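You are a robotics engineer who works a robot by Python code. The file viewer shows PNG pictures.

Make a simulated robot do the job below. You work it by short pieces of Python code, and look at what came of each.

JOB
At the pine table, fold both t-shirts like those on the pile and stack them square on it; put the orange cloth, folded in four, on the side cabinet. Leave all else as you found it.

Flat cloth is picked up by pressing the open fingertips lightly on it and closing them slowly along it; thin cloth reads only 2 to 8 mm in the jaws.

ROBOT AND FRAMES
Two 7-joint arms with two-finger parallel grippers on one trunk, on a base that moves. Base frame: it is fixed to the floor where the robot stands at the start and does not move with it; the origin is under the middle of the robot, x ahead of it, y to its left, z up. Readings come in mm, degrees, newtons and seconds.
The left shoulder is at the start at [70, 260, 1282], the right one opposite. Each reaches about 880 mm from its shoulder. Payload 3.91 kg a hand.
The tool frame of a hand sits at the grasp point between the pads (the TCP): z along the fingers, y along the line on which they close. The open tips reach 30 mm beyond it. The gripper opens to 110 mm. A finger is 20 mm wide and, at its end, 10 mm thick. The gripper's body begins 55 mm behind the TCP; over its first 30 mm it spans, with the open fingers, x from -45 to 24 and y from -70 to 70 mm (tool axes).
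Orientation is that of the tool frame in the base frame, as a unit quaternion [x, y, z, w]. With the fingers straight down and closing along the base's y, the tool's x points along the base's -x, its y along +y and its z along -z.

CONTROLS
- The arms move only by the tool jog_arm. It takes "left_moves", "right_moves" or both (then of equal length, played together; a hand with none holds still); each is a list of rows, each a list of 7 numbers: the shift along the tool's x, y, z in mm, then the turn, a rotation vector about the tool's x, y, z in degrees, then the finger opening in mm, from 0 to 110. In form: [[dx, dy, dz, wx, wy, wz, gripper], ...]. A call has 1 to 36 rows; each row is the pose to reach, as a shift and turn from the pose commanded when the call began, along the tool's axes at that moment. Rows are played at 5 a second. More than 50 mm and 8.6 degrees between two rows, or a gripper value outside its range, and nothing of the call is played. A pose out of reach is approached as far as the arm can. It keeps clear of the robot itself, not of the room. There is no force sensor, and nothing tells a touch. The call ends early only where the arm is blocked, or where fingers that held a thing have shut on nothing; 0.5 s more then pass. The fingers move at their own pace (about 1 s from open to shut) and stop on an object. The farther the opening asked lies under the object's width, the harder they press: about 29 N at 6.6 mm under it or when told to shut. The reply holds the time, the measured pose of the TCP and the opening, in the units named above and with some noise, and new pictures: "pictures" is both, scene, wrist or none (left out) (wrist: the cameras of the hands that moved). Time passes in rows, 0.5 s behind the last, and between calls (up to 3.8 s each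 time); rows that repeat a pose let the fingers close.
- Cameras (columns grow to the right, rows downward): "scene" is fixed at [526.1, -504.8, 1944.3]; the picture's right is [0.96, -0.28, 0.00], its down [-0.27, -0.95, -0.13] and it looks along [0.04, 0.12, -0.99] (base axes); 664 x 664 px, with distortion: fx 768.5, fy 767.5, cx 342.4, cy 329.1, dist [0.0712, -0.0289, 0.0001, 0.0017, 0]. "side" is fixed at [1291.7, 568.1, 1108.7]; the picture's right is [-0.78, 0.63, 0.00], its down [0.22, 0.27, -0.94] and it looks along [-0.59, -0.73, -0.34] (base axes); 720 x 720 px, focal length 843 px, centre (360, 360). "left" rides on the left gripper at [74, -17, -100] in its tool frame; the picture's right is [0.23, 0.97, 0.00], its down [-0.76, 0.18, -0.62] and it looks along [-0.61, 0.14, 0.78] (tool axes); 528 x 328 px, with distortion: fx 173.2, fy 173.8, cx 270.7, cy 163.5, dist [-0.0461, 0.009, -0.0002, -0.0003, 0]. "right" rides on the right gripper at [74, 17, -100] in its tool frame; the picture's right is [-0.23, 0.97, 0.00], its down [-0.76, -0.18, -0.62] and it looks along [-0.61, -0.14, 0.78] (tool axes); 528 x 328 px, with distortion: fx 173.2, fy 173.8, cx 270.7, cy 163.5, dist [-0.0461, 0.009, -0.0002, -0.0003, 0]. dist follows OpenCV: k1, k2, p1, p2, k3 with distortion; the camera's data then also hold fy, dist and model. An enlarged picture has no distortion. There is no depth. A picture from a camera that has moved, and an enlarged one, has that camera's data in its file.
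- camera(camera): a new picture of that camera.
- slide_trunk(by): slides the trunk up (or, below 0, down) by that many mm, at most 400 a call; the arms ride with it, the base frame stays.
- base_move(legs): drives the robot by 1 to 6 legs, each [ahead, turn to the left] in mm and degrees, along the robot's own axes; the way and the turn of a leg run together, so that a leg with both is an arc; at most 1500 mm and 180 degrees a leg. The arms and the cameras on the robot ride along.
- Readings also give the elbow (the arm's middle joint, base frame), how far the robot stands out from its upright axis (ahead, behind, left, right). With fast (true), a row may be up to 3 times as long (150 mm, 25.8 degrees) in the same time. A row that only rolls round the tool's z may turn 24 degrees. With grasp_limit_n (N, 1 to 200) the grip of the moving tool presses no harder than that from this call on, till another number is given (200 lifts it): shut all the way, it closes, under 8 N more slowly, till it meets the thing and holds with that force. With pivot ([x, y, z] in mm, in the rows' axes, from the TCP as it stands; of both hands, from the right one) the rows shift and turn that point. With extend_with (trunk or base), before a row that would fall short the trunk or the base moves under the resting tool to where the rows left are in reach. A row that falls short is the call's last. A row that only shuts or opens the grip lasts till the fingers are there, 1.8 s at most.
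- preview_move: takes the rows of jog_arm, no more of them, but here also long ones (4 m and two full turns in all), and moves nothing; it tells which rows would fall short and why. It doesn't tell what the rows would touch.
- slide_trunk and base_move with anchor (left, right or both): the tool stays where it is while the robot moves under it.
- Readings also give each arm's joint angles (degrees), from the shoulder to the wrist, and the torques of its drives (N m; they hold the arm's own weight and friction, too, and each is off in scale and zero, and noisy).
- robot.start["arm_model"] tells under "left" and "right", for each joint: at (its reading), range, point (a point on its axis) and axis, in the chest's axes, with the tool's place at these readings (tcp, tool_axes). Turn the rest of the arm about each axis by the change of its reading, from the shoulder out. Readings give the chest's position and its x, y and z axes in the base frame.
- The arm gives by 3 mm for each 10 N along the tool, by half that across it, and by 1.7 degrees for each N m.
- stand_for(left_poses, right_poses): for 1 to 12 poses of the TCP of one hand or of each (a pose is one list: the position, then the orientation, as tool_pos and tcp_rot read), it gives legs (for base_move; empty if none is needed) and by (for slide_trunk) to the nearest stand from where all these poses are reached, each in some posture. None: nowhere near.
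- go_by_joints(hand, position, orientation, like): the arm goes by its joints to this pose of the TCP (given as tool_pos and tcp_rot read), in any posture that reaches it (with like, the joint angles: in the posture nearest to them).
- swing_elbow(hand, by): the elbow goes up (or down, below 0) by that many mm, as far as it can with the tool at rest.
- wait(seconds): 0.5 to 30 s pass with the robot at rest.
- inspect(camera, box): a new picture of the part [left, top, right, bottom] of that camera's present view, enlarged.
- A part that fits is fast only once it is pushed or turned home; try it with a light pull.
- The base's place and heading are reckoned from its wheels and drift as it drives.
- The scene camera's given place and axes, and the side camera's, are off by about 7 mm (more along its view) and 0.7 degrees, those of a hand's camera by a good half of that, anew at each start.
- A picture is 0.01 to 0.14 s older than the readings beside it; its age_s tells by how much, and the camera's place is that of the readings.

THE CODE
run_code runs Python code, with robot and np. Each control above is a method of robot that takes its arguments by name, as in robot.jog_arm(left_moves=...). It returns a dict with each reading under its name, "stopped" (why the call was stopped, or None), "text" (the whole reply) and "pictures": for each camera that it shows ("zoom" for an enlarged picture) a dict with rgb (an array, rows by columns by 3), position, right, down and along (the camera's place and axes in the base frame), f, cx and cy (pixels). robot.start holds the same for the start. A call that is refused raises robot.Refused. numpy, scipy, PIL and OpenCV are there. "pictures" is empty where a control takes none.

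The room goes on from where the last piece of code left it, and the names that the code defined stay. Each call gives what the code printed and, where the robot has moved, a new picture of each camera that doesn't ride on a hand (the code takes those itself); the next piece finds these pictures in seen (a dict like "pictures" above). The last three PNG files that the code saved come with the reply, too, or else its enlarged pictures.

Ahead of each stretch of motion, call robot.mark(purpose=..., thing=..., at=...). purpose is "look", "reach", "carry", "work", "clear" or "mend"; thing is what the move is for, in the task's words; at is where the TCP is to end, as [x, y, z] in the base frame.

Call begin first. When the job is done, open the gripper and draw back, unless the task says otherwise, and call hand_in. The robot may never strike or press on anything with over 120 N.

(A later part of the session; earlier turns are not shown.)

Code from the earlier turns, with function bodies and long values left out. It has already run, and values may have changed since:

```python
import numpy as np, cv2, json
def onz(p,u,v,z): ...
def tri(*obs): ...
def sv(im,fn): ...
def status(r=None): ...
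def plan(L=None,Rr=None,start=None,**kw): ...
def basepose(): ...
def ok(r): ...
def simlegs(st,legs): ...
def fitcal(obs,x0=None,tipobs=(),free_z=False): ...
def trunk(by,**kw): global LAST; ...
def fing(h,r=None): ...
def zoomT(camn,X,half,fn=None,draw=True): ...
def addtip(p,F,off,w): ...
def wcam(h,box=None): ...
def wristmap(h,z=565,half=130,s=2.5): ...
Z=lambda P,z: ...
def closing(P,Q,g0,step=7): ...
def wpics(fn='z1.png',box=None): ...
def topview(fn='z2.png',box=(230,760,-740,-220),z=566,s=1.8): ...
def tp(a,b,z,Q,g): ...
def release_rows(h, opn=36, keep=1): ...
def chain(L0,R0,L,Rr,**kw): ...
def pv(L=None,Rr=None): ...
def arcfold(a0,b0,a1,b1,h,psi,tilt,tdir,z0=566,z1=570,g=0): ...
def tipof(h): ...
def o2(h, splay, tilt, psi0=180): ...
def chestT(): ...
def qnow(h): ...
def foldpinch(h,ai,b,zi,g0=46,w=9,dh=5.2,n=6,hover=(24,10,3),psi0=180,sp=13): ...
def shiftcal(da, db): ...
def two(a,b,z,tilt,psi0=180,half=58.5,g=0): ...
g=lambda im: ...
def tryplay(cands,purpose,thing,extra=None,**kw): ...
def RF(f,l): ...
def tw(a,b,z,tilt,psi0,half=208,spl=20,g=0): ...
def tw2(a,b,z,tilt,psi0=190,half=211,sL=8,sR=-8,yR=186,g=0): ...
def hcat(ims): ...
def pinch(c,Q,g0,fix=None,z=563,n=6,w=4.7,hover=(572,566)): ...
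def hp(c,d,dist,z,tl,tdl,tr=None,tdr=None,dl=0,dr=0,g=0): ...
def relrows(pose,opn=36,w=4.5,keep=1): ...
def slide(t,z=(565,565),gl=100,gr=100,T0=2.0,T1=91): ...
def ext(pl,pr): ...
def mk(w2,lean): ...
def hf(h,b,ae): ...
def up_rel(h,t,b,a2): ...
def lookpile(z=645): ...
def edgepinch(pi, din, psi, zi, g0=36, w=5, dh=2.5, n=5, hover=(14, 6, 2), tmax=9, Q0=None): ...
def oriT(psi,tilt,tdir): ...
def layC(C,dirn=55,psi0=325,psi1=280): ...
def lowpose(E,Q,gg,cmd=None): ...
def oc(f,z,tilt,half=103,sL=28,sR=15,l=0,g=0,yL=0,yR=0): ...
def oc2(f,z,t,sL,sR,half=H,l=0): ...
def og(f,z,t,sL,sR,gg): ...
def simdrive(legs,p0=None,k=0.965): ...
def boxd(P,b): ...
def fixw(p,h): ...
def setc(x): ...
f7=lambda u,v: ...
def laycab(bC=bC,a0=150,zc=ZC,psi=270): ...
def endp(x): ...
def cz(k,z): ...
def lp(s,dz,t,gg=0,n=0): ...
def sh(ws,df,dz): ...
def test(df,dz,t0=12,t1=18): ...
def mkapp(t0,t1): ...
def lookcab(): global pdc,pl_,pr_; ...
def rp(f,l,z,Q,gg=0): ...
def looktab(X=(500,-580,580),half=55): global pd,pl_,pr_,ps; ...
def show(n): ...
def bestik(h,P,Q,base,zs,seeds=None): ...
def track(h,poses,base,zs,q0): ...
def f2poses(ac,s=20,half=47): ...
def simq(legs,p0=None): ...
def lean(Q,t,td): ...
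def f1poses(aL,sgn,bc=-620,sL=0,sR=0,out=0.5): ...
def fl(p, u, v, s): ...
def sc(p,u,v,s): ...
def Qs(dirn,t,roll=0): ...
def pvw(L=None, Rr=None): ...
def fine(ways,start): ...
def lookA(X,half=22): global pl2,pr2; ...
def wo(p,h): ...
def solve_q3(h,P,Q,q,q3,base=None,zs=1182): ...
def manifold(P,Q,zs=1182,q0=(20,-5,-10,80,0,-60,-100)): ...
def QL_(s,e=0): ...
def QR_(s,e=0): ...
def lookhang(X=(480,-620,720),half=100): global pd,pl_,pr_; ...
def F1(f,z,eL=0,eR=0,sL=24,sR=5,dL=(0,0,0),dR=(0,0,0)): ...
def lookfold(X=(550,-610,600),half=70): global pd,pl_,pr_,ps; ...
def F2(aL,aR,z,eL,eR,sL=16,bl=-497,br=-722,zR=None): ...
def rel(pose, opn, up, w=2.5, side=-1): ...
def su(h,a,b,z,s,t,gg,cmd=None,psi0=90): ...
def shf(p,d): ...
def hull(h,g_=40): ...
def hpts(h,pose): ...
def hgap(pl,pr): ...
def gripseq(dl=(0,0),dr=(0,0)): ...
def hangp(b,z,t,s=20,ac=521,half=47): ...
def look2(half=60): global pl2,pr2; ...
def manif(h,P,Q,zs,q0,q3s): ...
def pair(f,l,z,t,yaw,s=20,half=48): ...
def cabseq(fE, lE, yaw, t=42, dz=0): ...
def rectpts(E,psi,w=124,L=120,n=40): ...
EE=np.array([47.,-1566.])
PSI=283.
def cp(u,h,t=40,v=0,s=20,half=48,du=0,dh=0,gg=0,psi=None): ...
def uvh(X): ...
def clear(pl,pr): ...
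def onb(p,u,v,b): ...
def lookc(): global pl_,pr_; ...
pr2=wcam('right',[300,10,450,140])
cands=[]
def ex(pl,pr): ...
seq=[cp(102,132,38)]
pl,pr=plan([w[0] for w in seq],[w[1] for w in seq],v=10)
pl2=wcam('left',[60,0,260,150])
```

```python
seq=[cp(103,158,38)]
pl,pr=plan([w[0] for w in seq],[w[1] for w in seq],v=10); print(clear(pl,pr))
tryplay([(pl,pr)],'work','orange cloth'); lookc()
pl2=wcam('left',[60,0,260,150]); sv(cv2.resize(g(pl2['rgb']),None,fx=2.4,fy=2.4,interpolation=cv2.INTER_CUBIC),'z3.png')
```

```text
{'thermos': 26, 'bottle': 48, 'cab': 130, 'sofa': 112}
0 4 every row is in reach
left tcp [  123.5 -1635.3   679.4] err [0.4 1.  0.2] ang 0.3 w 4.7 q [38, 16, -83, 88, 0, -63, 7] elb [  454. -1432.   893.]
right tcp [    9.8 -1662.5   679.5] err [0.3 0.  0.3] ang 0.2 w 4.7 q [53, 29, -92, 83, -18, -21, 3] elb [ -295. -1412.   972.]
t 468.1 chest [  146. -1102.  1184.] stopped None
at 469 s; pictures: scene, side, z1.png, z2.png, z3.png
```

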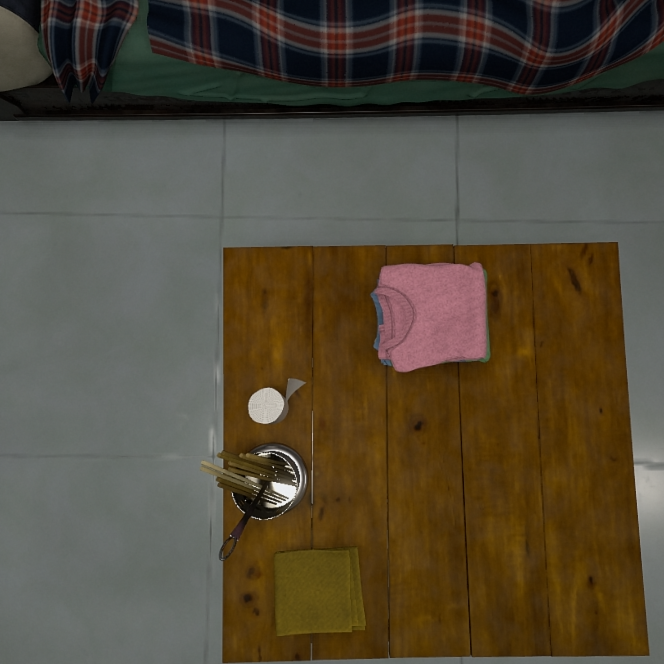

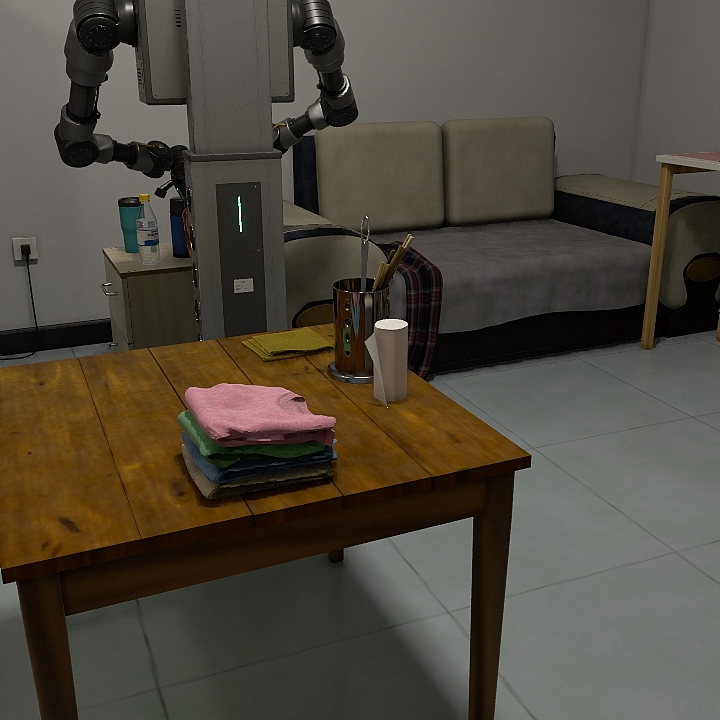

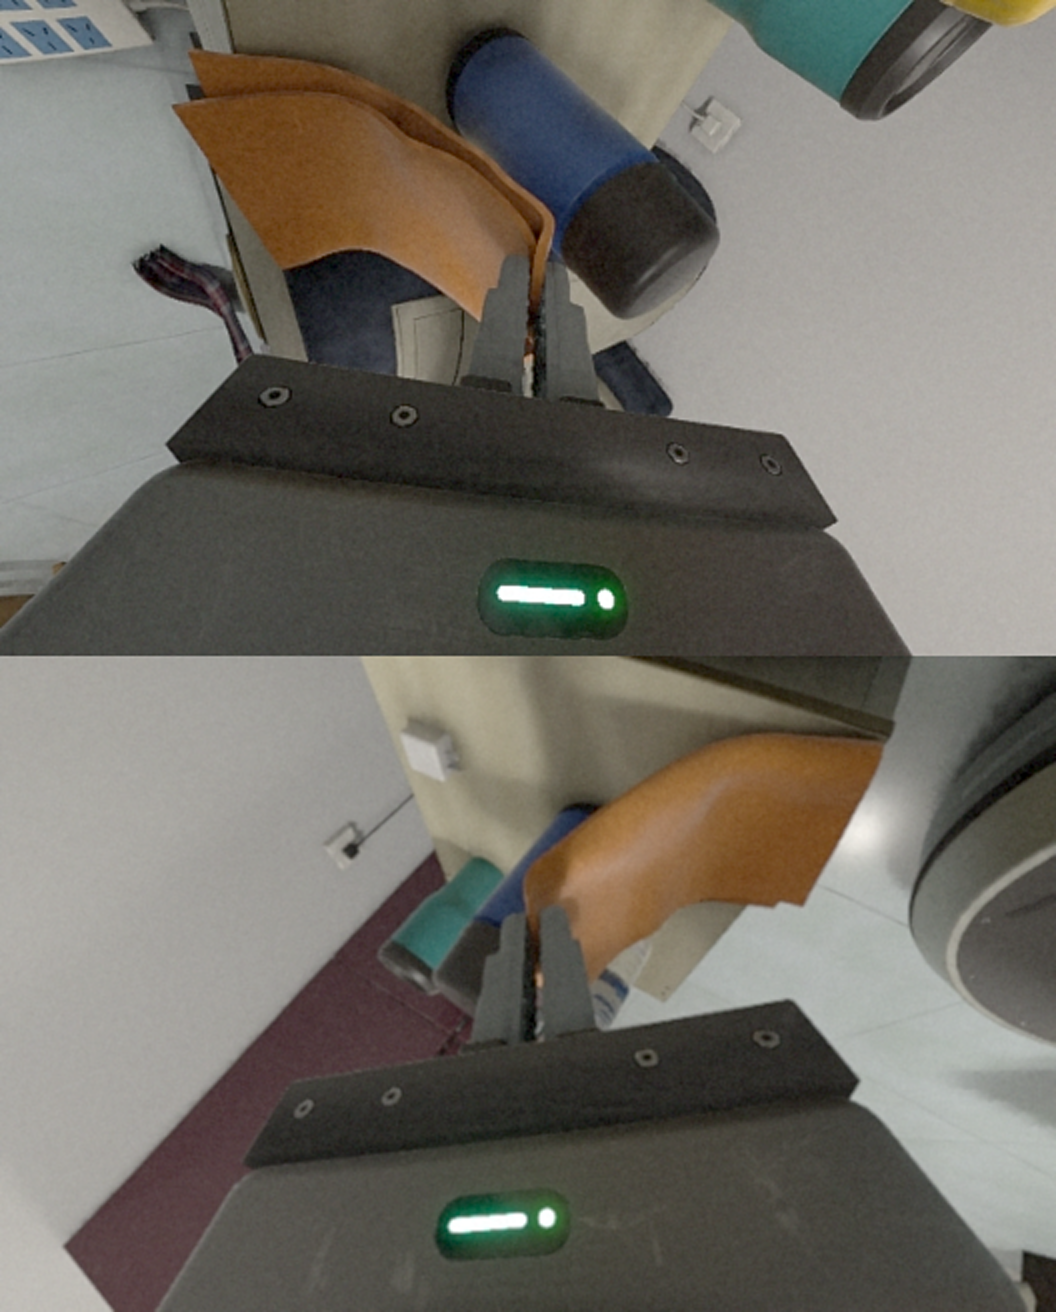

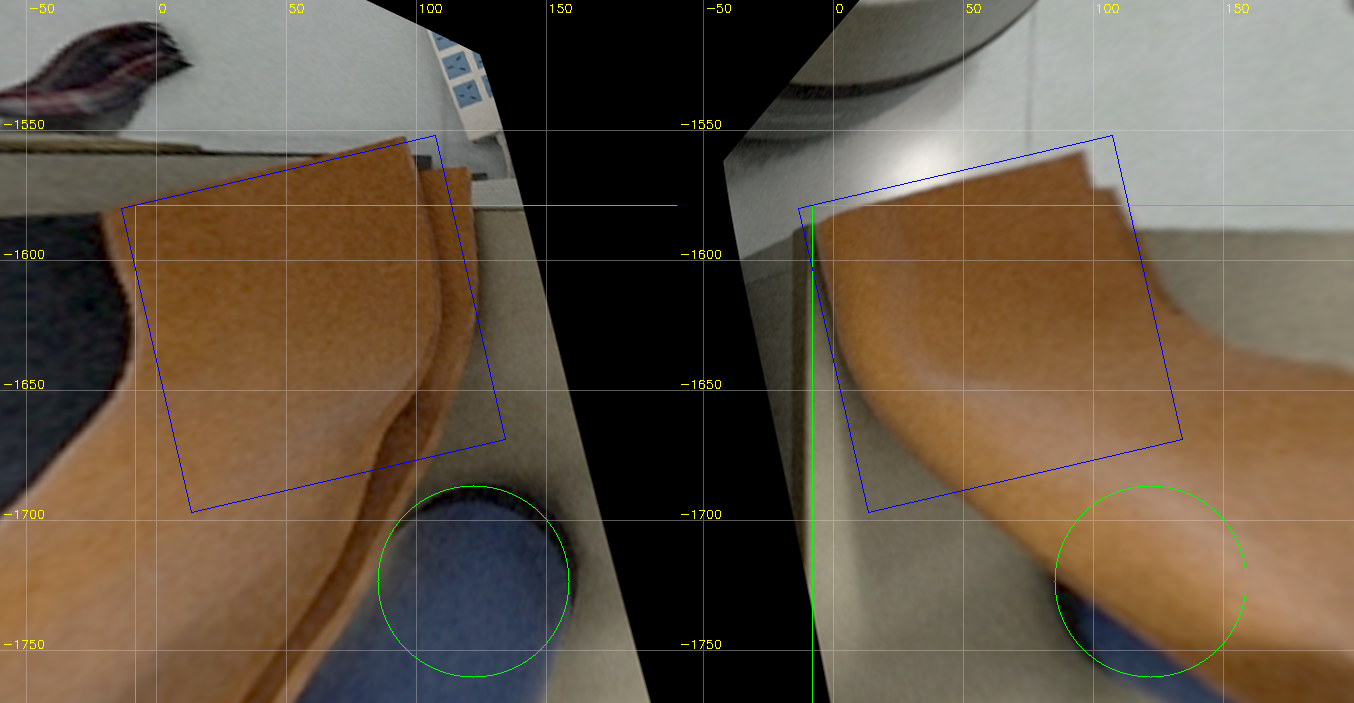

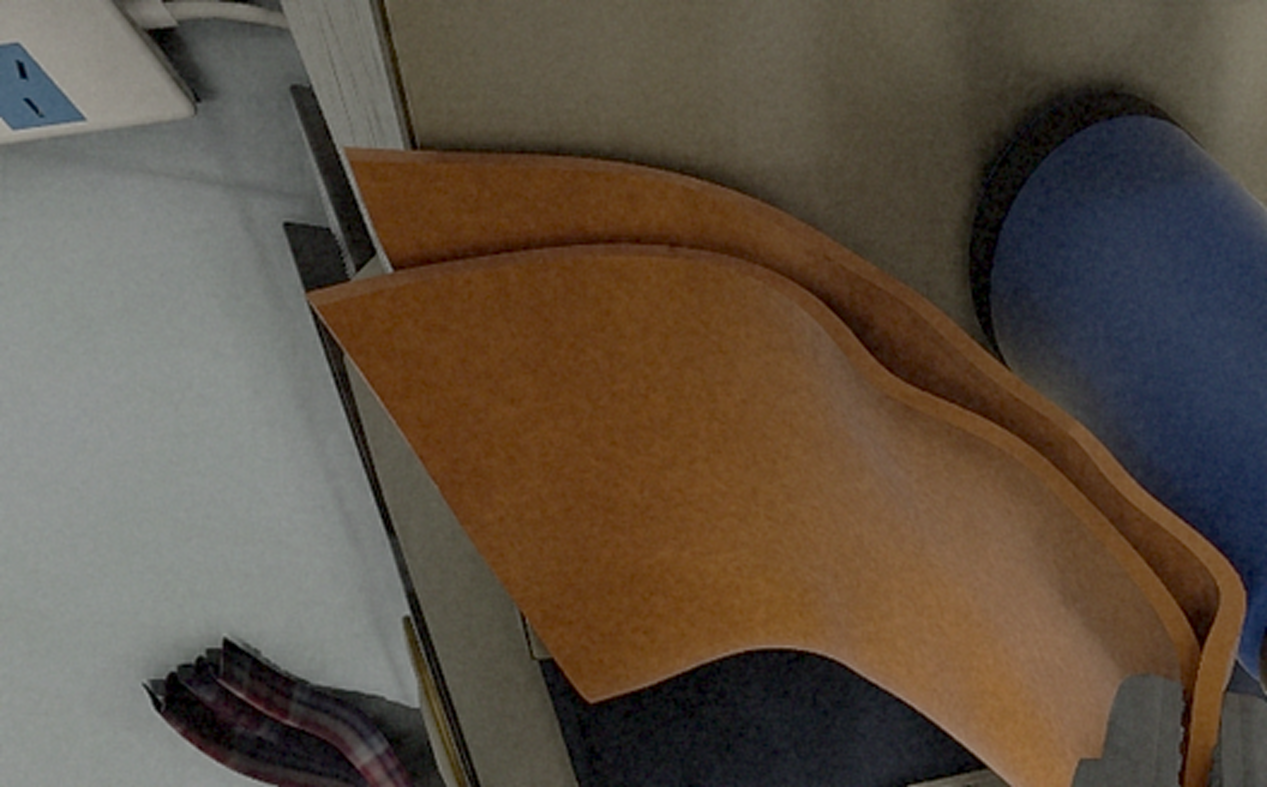

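```python
seq=[cp(102,136,38,v=-1),cp(88,115,39,v=-2),cp(64,91,40,v=-2),cp(46,62,40,v=-2),cp(37,38,40,v=-2)]
pl,pr=plan([w[0] for w in seq],[w[1] for w in seq],v=16); print(clear(pl,pr))
def ex(pl,pr):
    w=cp(22,16,40,v=-2); return pl+[w[0]],pr+[w[1]]
tryplay([(pl,pr)],'work','orange cloth',ex); lookc()
def lookz(half=75,X=None):
    global pl2,pr2
    X=[*(EE+np.array([np.cos(np.radians(PSI)),np.sin(np.radians(PSI))])*55),512] if X is None else X
    pl2,a=zoomT('left',X,half,draw=False); pr2,b=zoomT('right',X,half,draw=False); pl2,pr2=wo(pl2,'left'),wo(pr2,'right')
    sv(cv2.resize(g(np.vstack([a,b])),None,fx=2,fy=2,interpolation=cv2.INTER_CUBIC),'z3.png')
lookz()
```

```text
{'thermos': 26, 'bottle': 47, 'cab': 32, 'sofa': 12}
0 11 every row is in reach
left tcp [  106.  -1570.8   558.7] err [-0.   0.9  0.1] ang 0.1 w 4.7 q [33, 7, -102, 67, 22, -52, 7] elb [  398. -1394.   860.]
right tcp [   -7.1 -1598.    558.8] err [ 0.4 -0.1  0.2] ang 0.2 w 4.7 q [40, 26, -98, 70, 1, -13, -8] elb [ -275. -1360.   907.]
t 471.4 chest [  146. -1102.  1183.] stopped None
at 471 s; pictures: scene, side, z1.png, z2.png, z3.png
```

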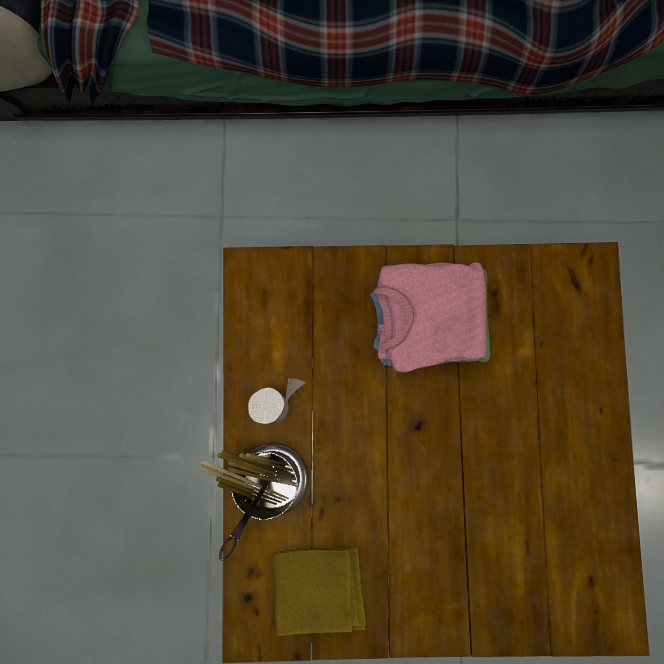

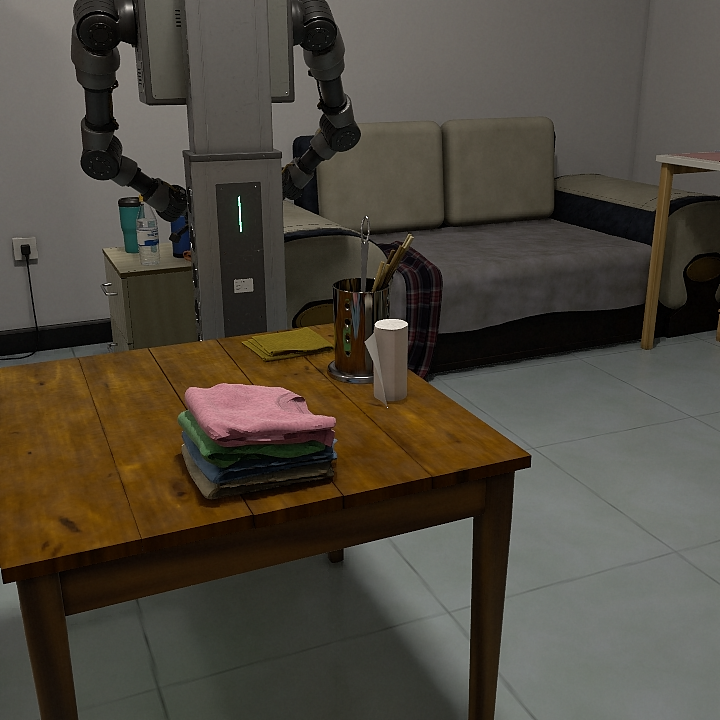

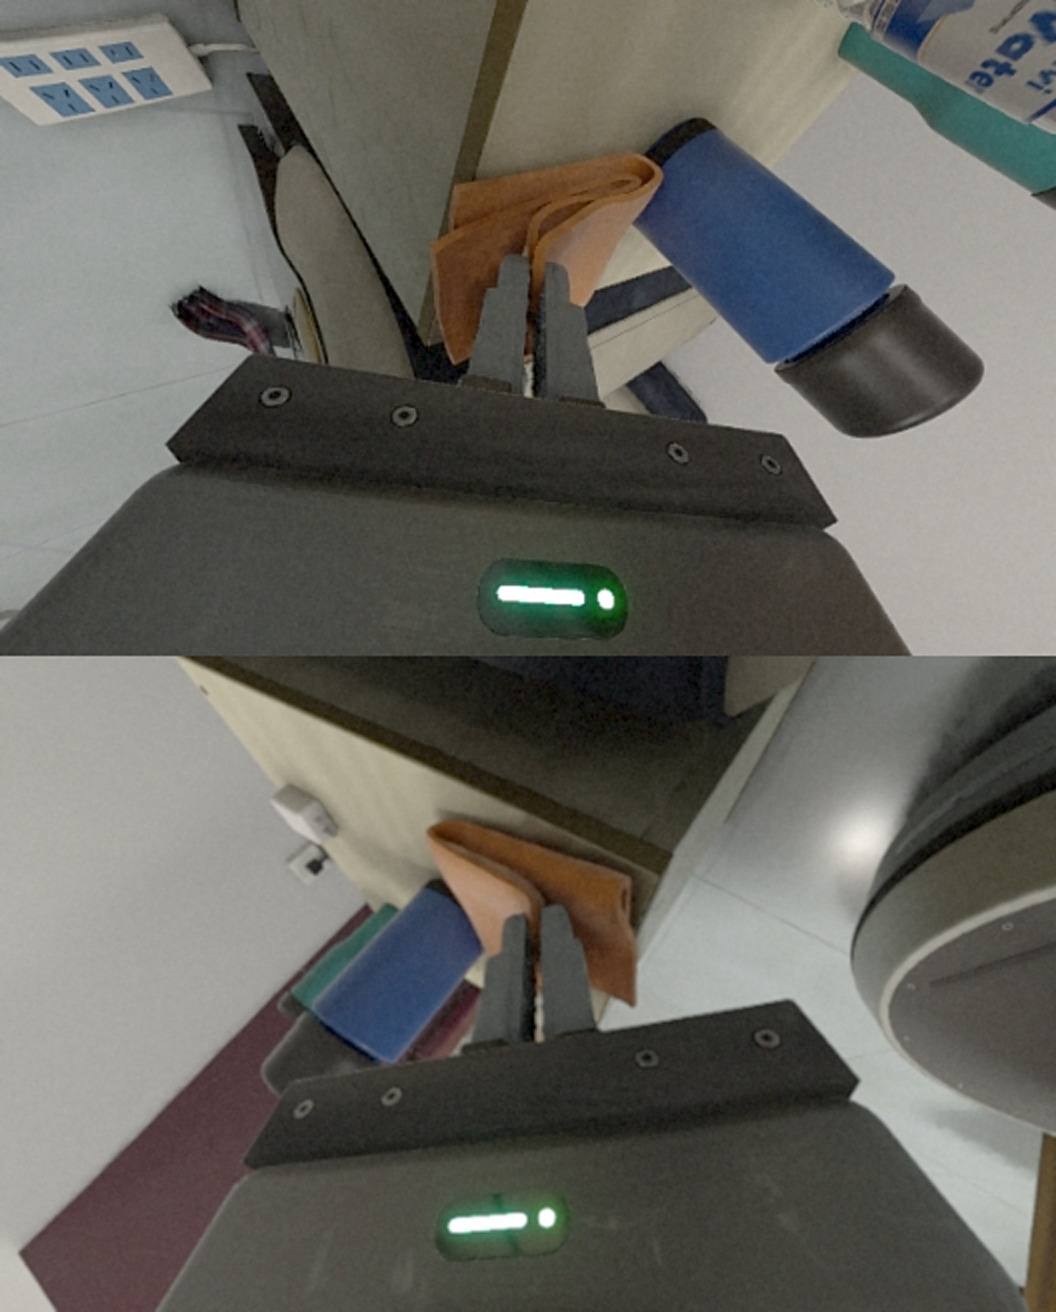

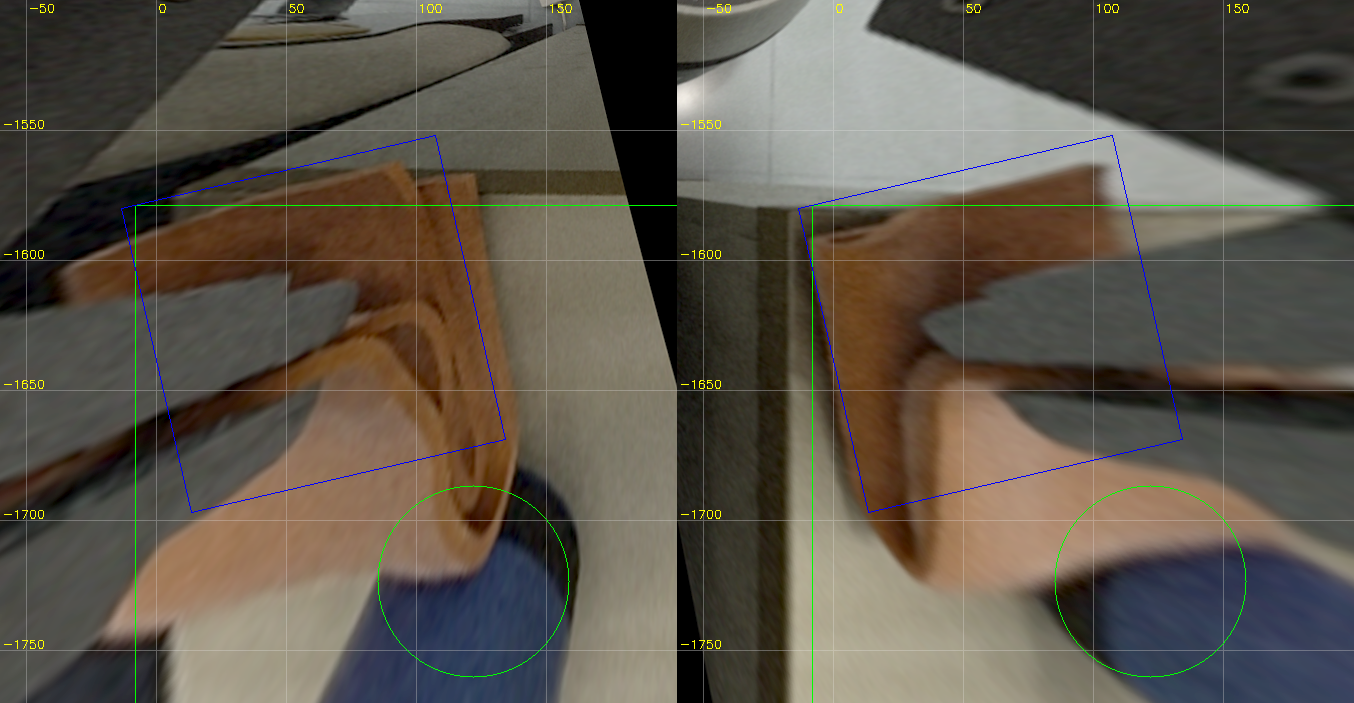

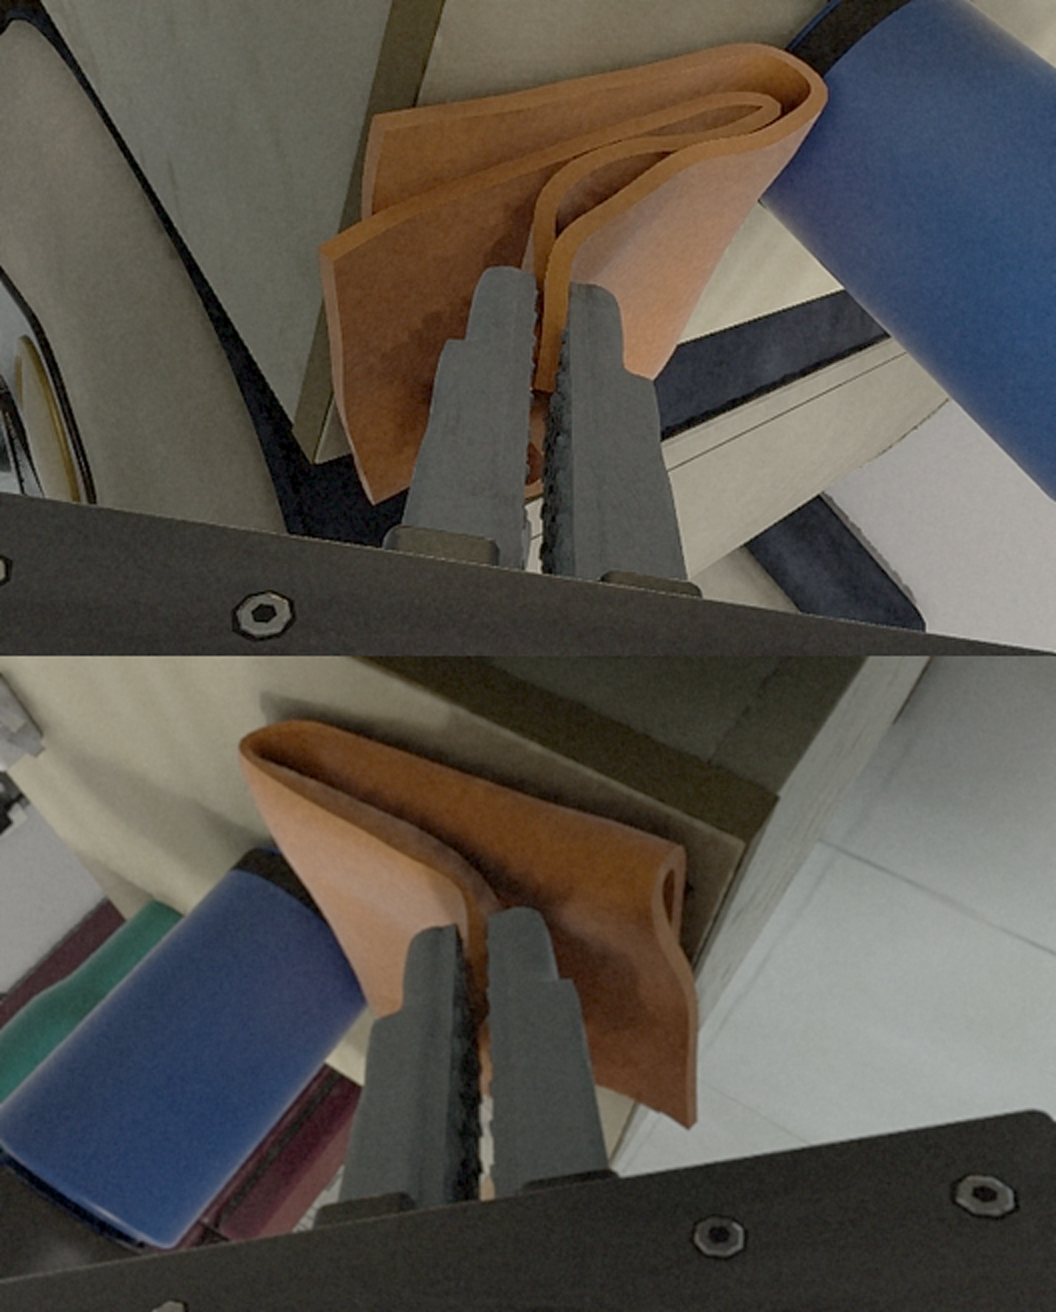

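```python
status()
```

```text
left tcp [  106.  -1570.8   558.7] err [-0.   0.9  0.1] ang 0.1 w 4.7 q [33, 7, -102, 67, 22, -52, 7] elb [  398. -1394.   860.]
right tcp [   -7.1 -1598.    558.8] err [ 0.4 -0.1  0.2] ang 0.2 w 4.7 q [40, 26, -98, 70, 1, -13, -8] elb [ -275. -1360.   907.]
t 471.4 chest [  146. -1102.  1183.] stopped None
at 471 s; pictures: none, as the robot has not moved
```

```python
lookc(); lookz(75)
```

```text
at 471 s; pictures: z1.png, z2.png, z3.png
```

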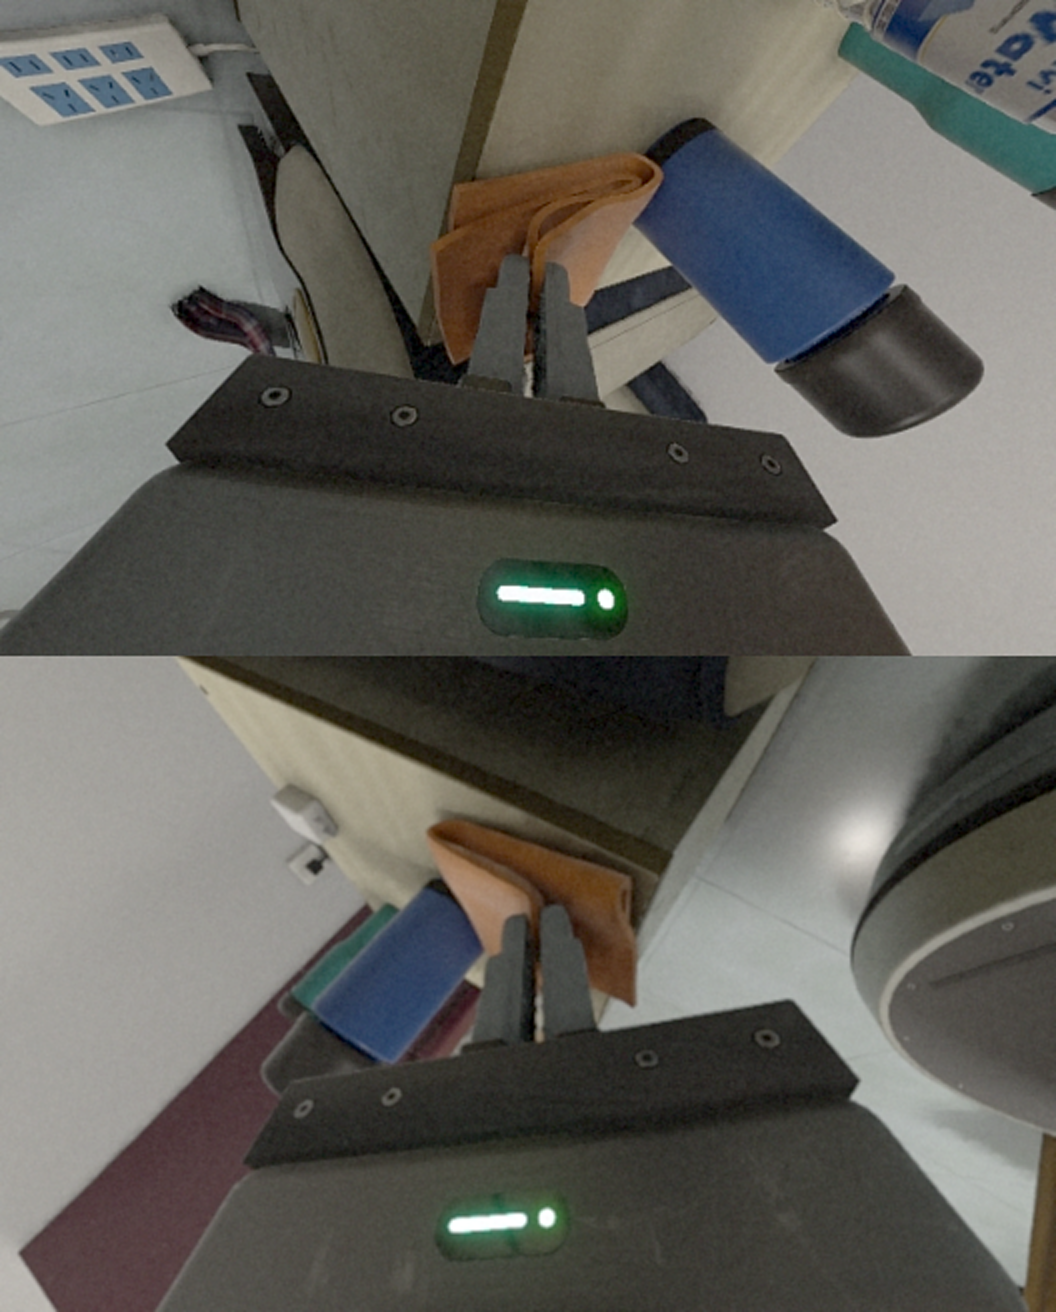

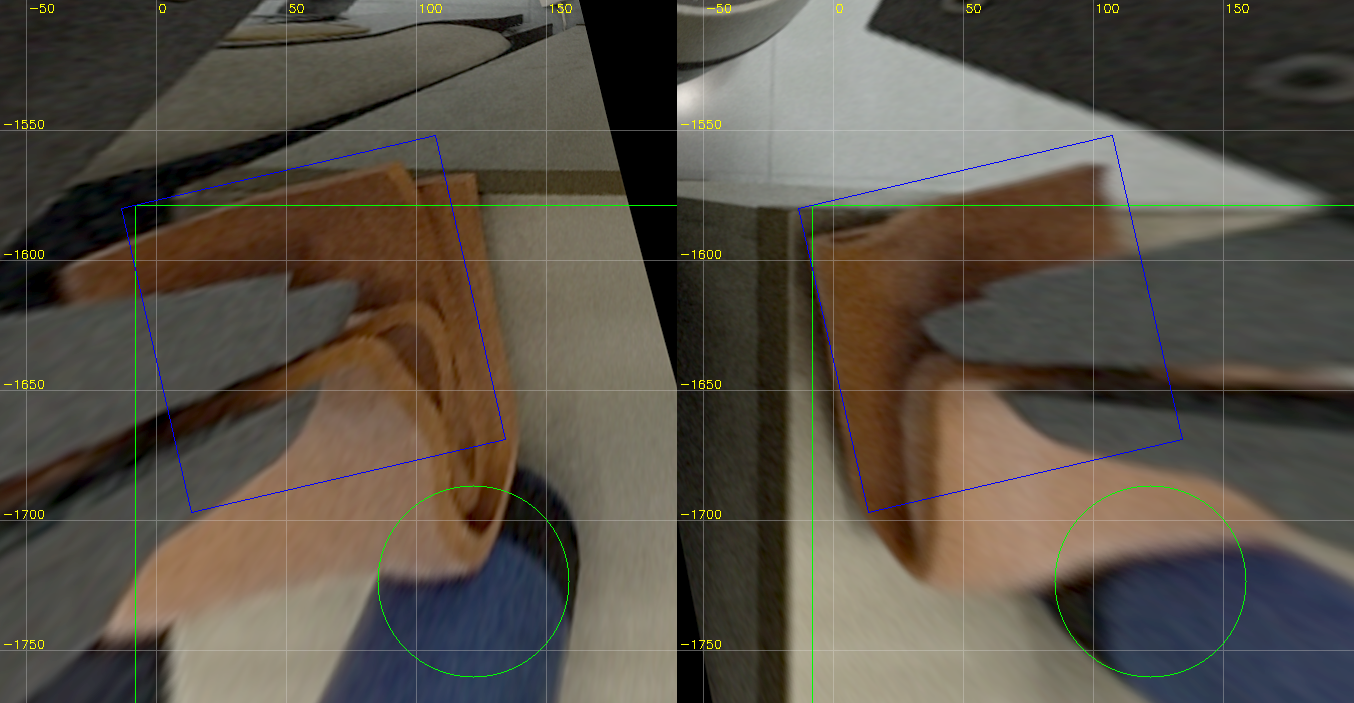

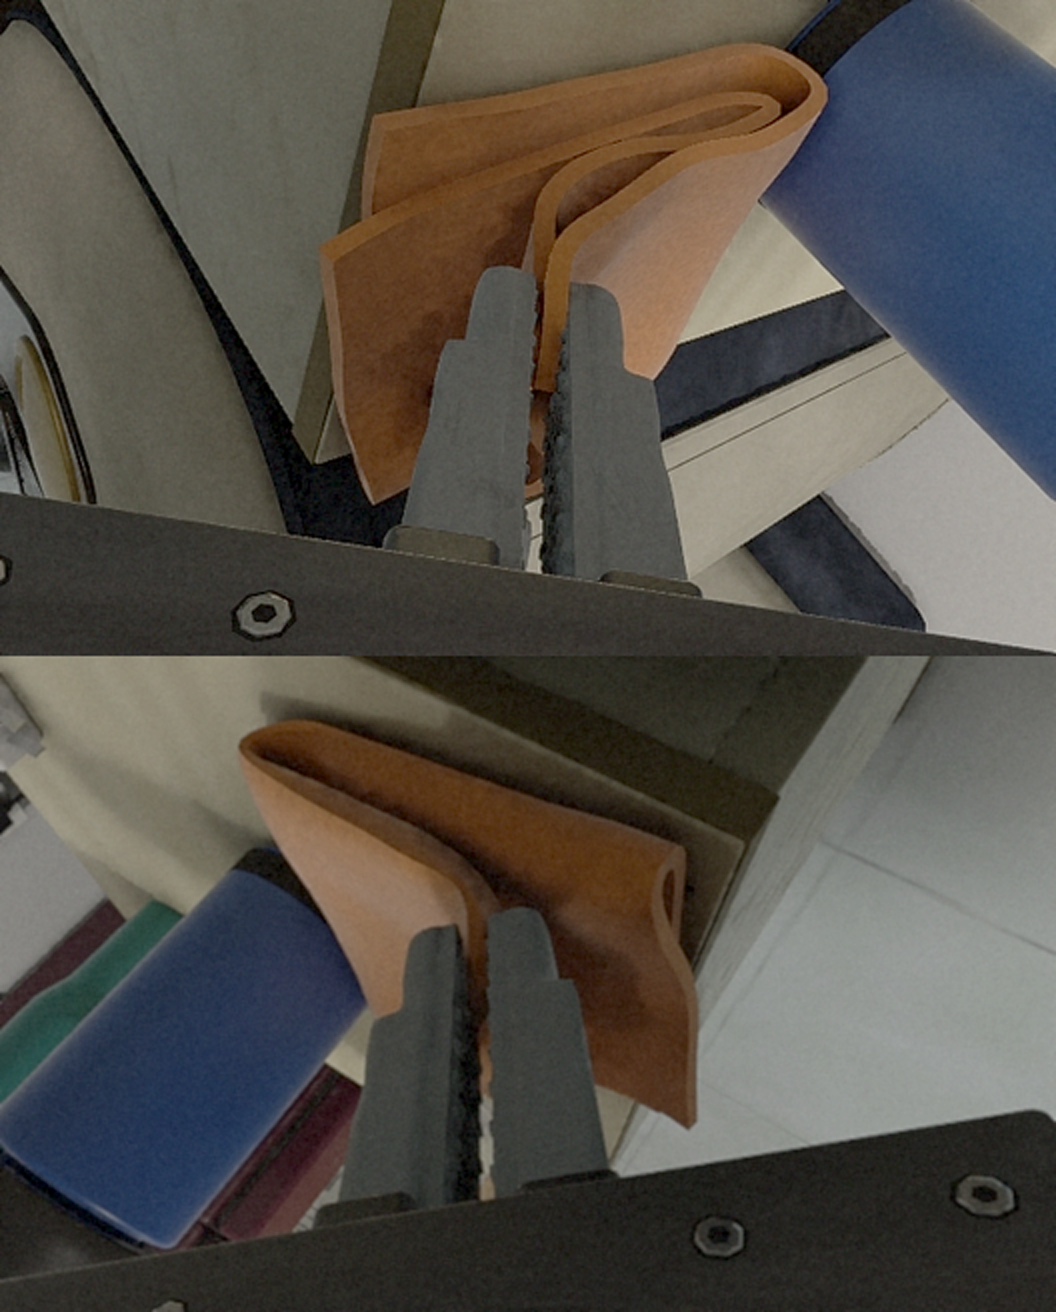

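```python
X,e=tri(sc(pl2,330,258,2),sc(pr2,692,1122-656,2)); print('D',X,e,uvh(X))
X,e=tri(sc(pl2,372,503,2),sc(pr2,672,848-656,2)); print('tube',X,e,uvh(X))
for z in (499,502): print('A',uvh(onz(*sc(pl2,378,120,2),z)))
for z in (505,510,515): print('loopE',uvh(onz(*sc(pl2,818,85,2),z)), 'loopW',uvh(onz(*sc(pr2,243,745-656,2),z)))
print(np.round(uvh(tipof('left'))),np.round(uvh(tipof('right'))))
```

```text
D [   92.3 -1562.8   504.9] [0.0, 0.0] [ 7.1 44.9  5.9]
tube [  -15.7 -1592.6   510. ] [1.5, 1.5] [ 11.8 -67.1  11. ]
A [20.4 69.   0. ]
A [18.8 71.7  3. ]
loopE [151.4  50.2   6. ] loopW [141.5 -53.8   6. ]
loopE [141.7  56.   11. ] loopW [131.9 -59.6  11. ]
loopE [132.   61.7  16. ] loopW [122.4 -65.5  16. ]
[37. 46. 38.] [ 37. -50.  38.]
at 471 s; pictures: none, as the robot has not moved
```

```python
a,b=cp(28,18,40,v=-1)
pl,pr=plan([a],[b],v=12)
print(clear(pl,pr),hgap(pl,pr))
r=tryplay([(pl,pr)],'work','orange cloth')
if r: lookc(); lookz(75)
```

```text
{'thermos': 91, 'bottle': 87, 'cab': 12, 'sofa': 0} [70. 70. 70. 70.]
0 4 every row is in reach
left tcp [  105.1 -1561.8   538.5] err [ 0.1  1.  -0.1] ang 0.1 w 4.7 q [31, 5, -104, 62, 24, -49, 7] elb [  386. -1382.   854.]
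right tcp [   -7.5 -1589.1   539.2] err [ 1.  -0.1  0.6] ang 0.2 w 4.7 q [37, 25, -98, 66, 3, -11, -10] elb [ -266. -1352.   897.]
t 472.5 chest [  146. -1102.  1183.] stopped None
at 473 s; pictures: scene, side, z1.png, z2.png, z3.png
```

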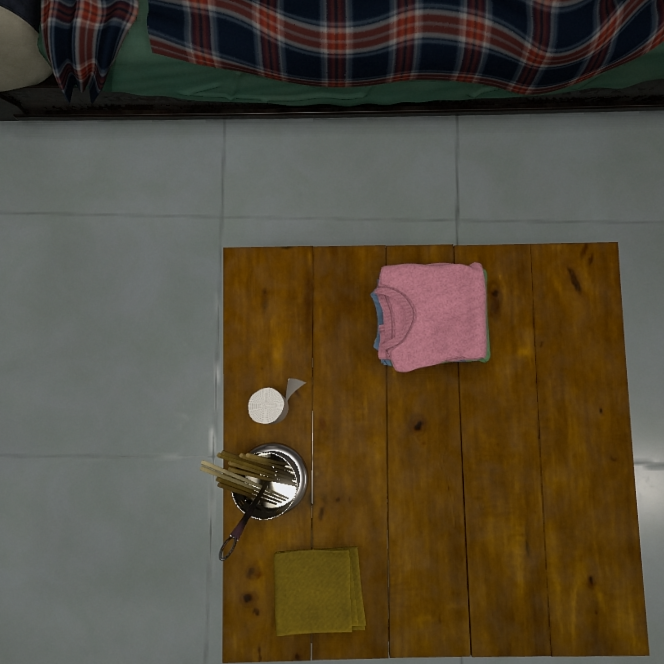

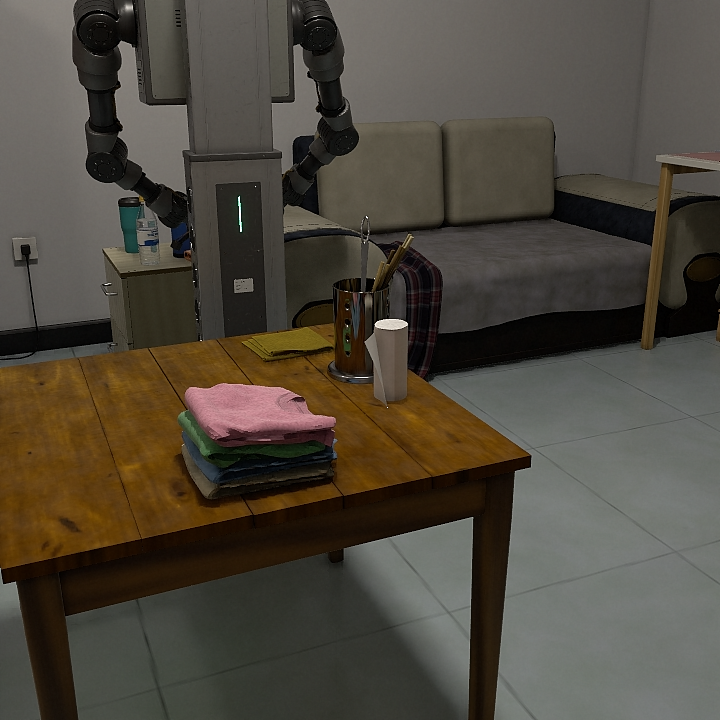

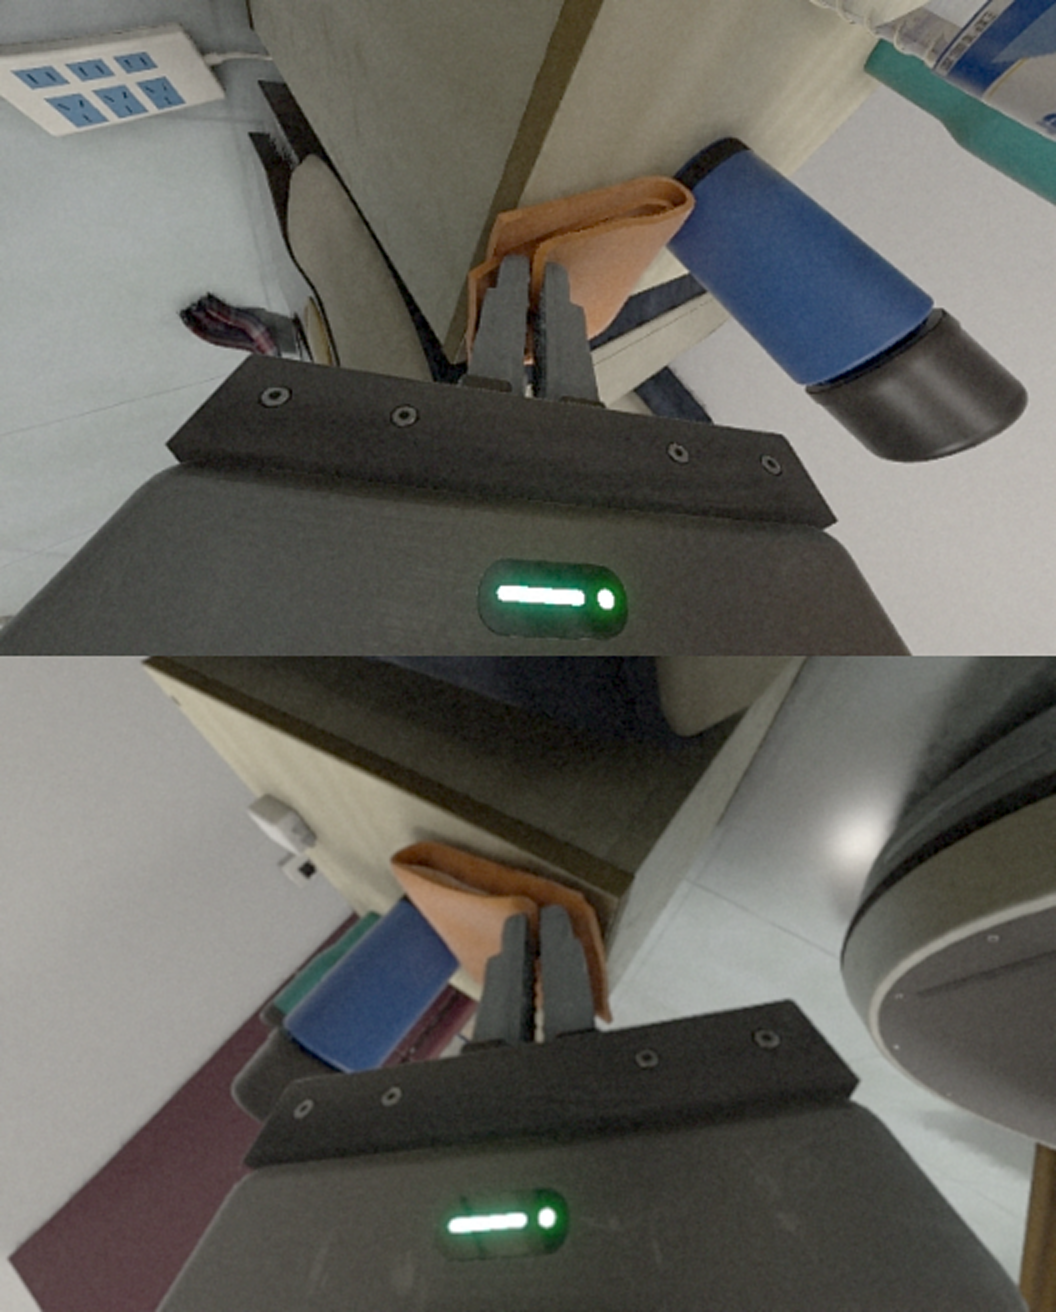

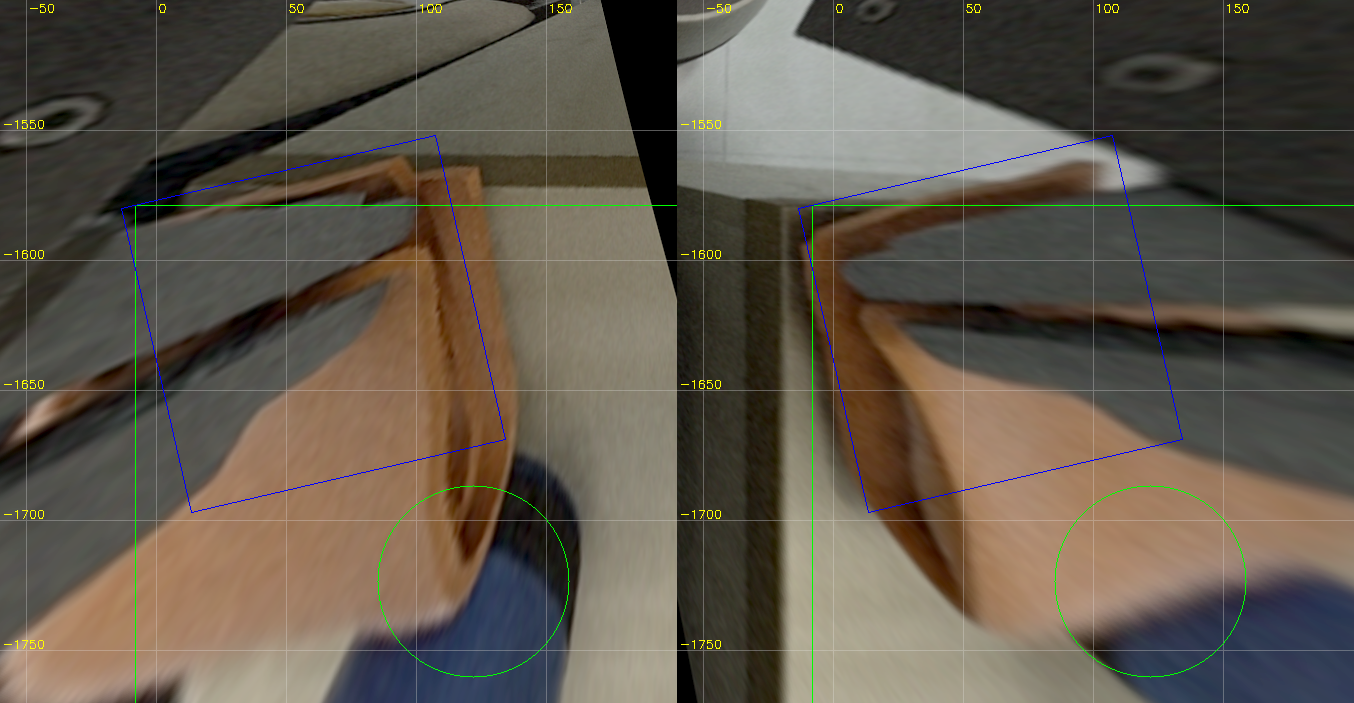

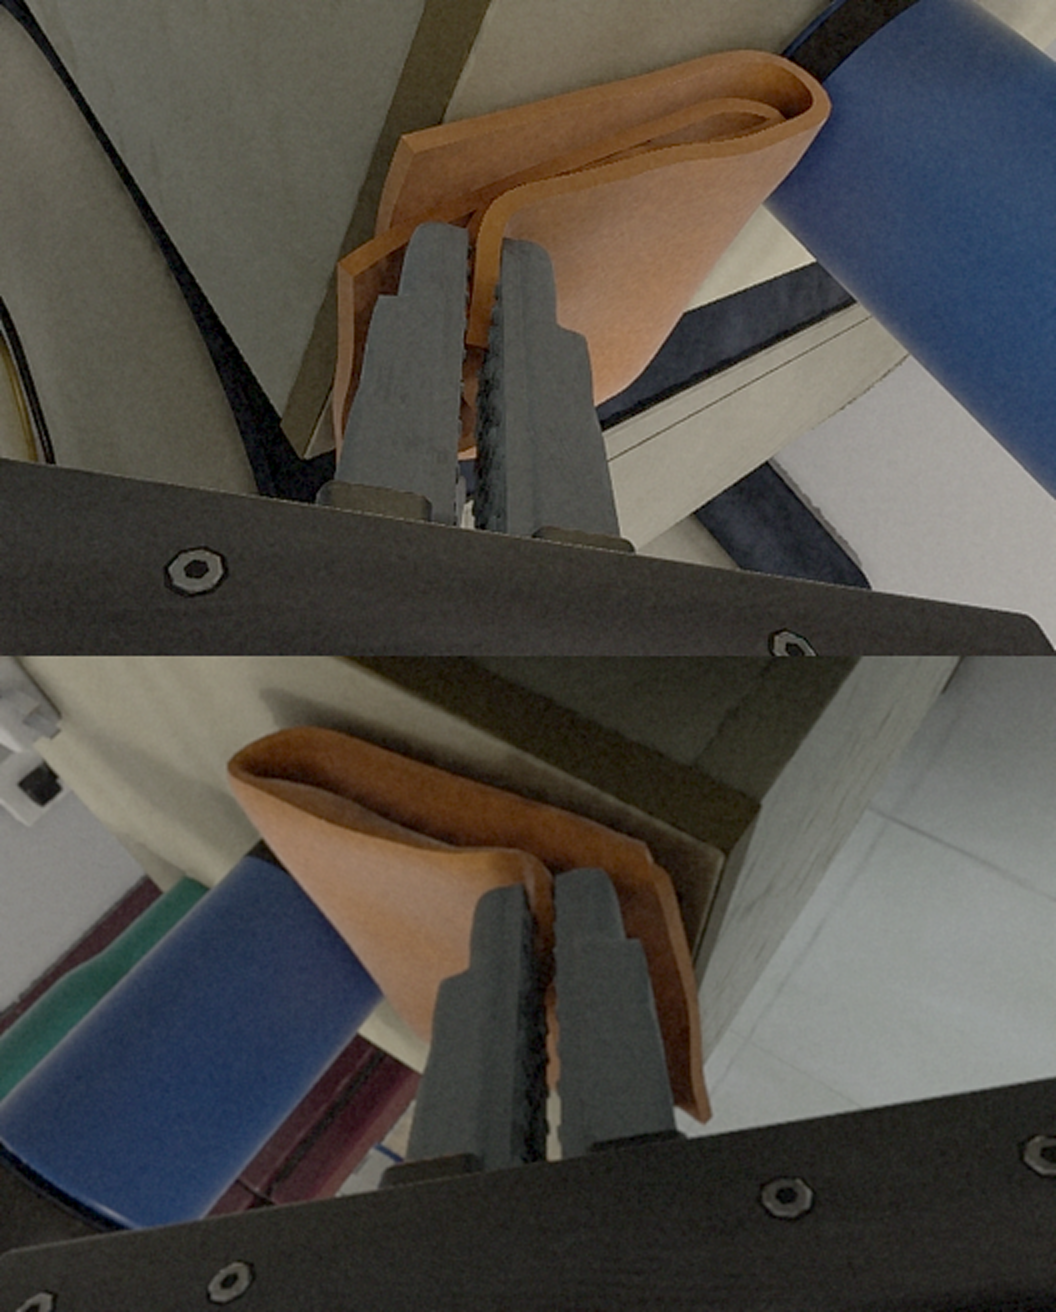

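```python
seq=[cp(26,21,40,v=-1,gg=13),cp(22,26,40,v=-1,gg=23),cp(16,31,40,v=-1,gg=24)]
pl=[s[0] for s in seq]; pr=[s[1] for s in seq]
w=[cp(2,45,40,v=-1,gg=24),cp(-16,66,38,v=-1,gg=24)]
pl,pr=chain(pl,pr,[x[0] for x in w],[x[1] for x in w],v=16)
print(clear(pl,pr),hgap(pl,pr))
r=tryplay([(pl,pr)],'clear','orange cloth')
if r: lookc(); lookz(80)
```

```text
{'thermos': 97, 'bottle': 94, 'cab': 11, 'sofa': 1} [70. 70. 70. 70. 70. 70. 70. 70.]
0 8 every row is in reach
left tcp [   96.2 -1519.8   586.8] err [ 0.9  0.8 -0.4] ang 0.4 w 22.6 q [33, 8, -108, 79, 29, -63, 3] elb [  407. -1393.   861.]
right tcp [  -17.7 -1546.8   587.3] err [ 0.6 -0.   0.1] ang 0.1 w 22.6 q [38, 34, -98, 86, 1, -22, -10] elb [ -320. -1336.   920.]
t 474.6 chest [  146. -1102.  1183.] stopped None
at 475 s; pictures: scene, side, z1.png, z2.png, z3.png
```

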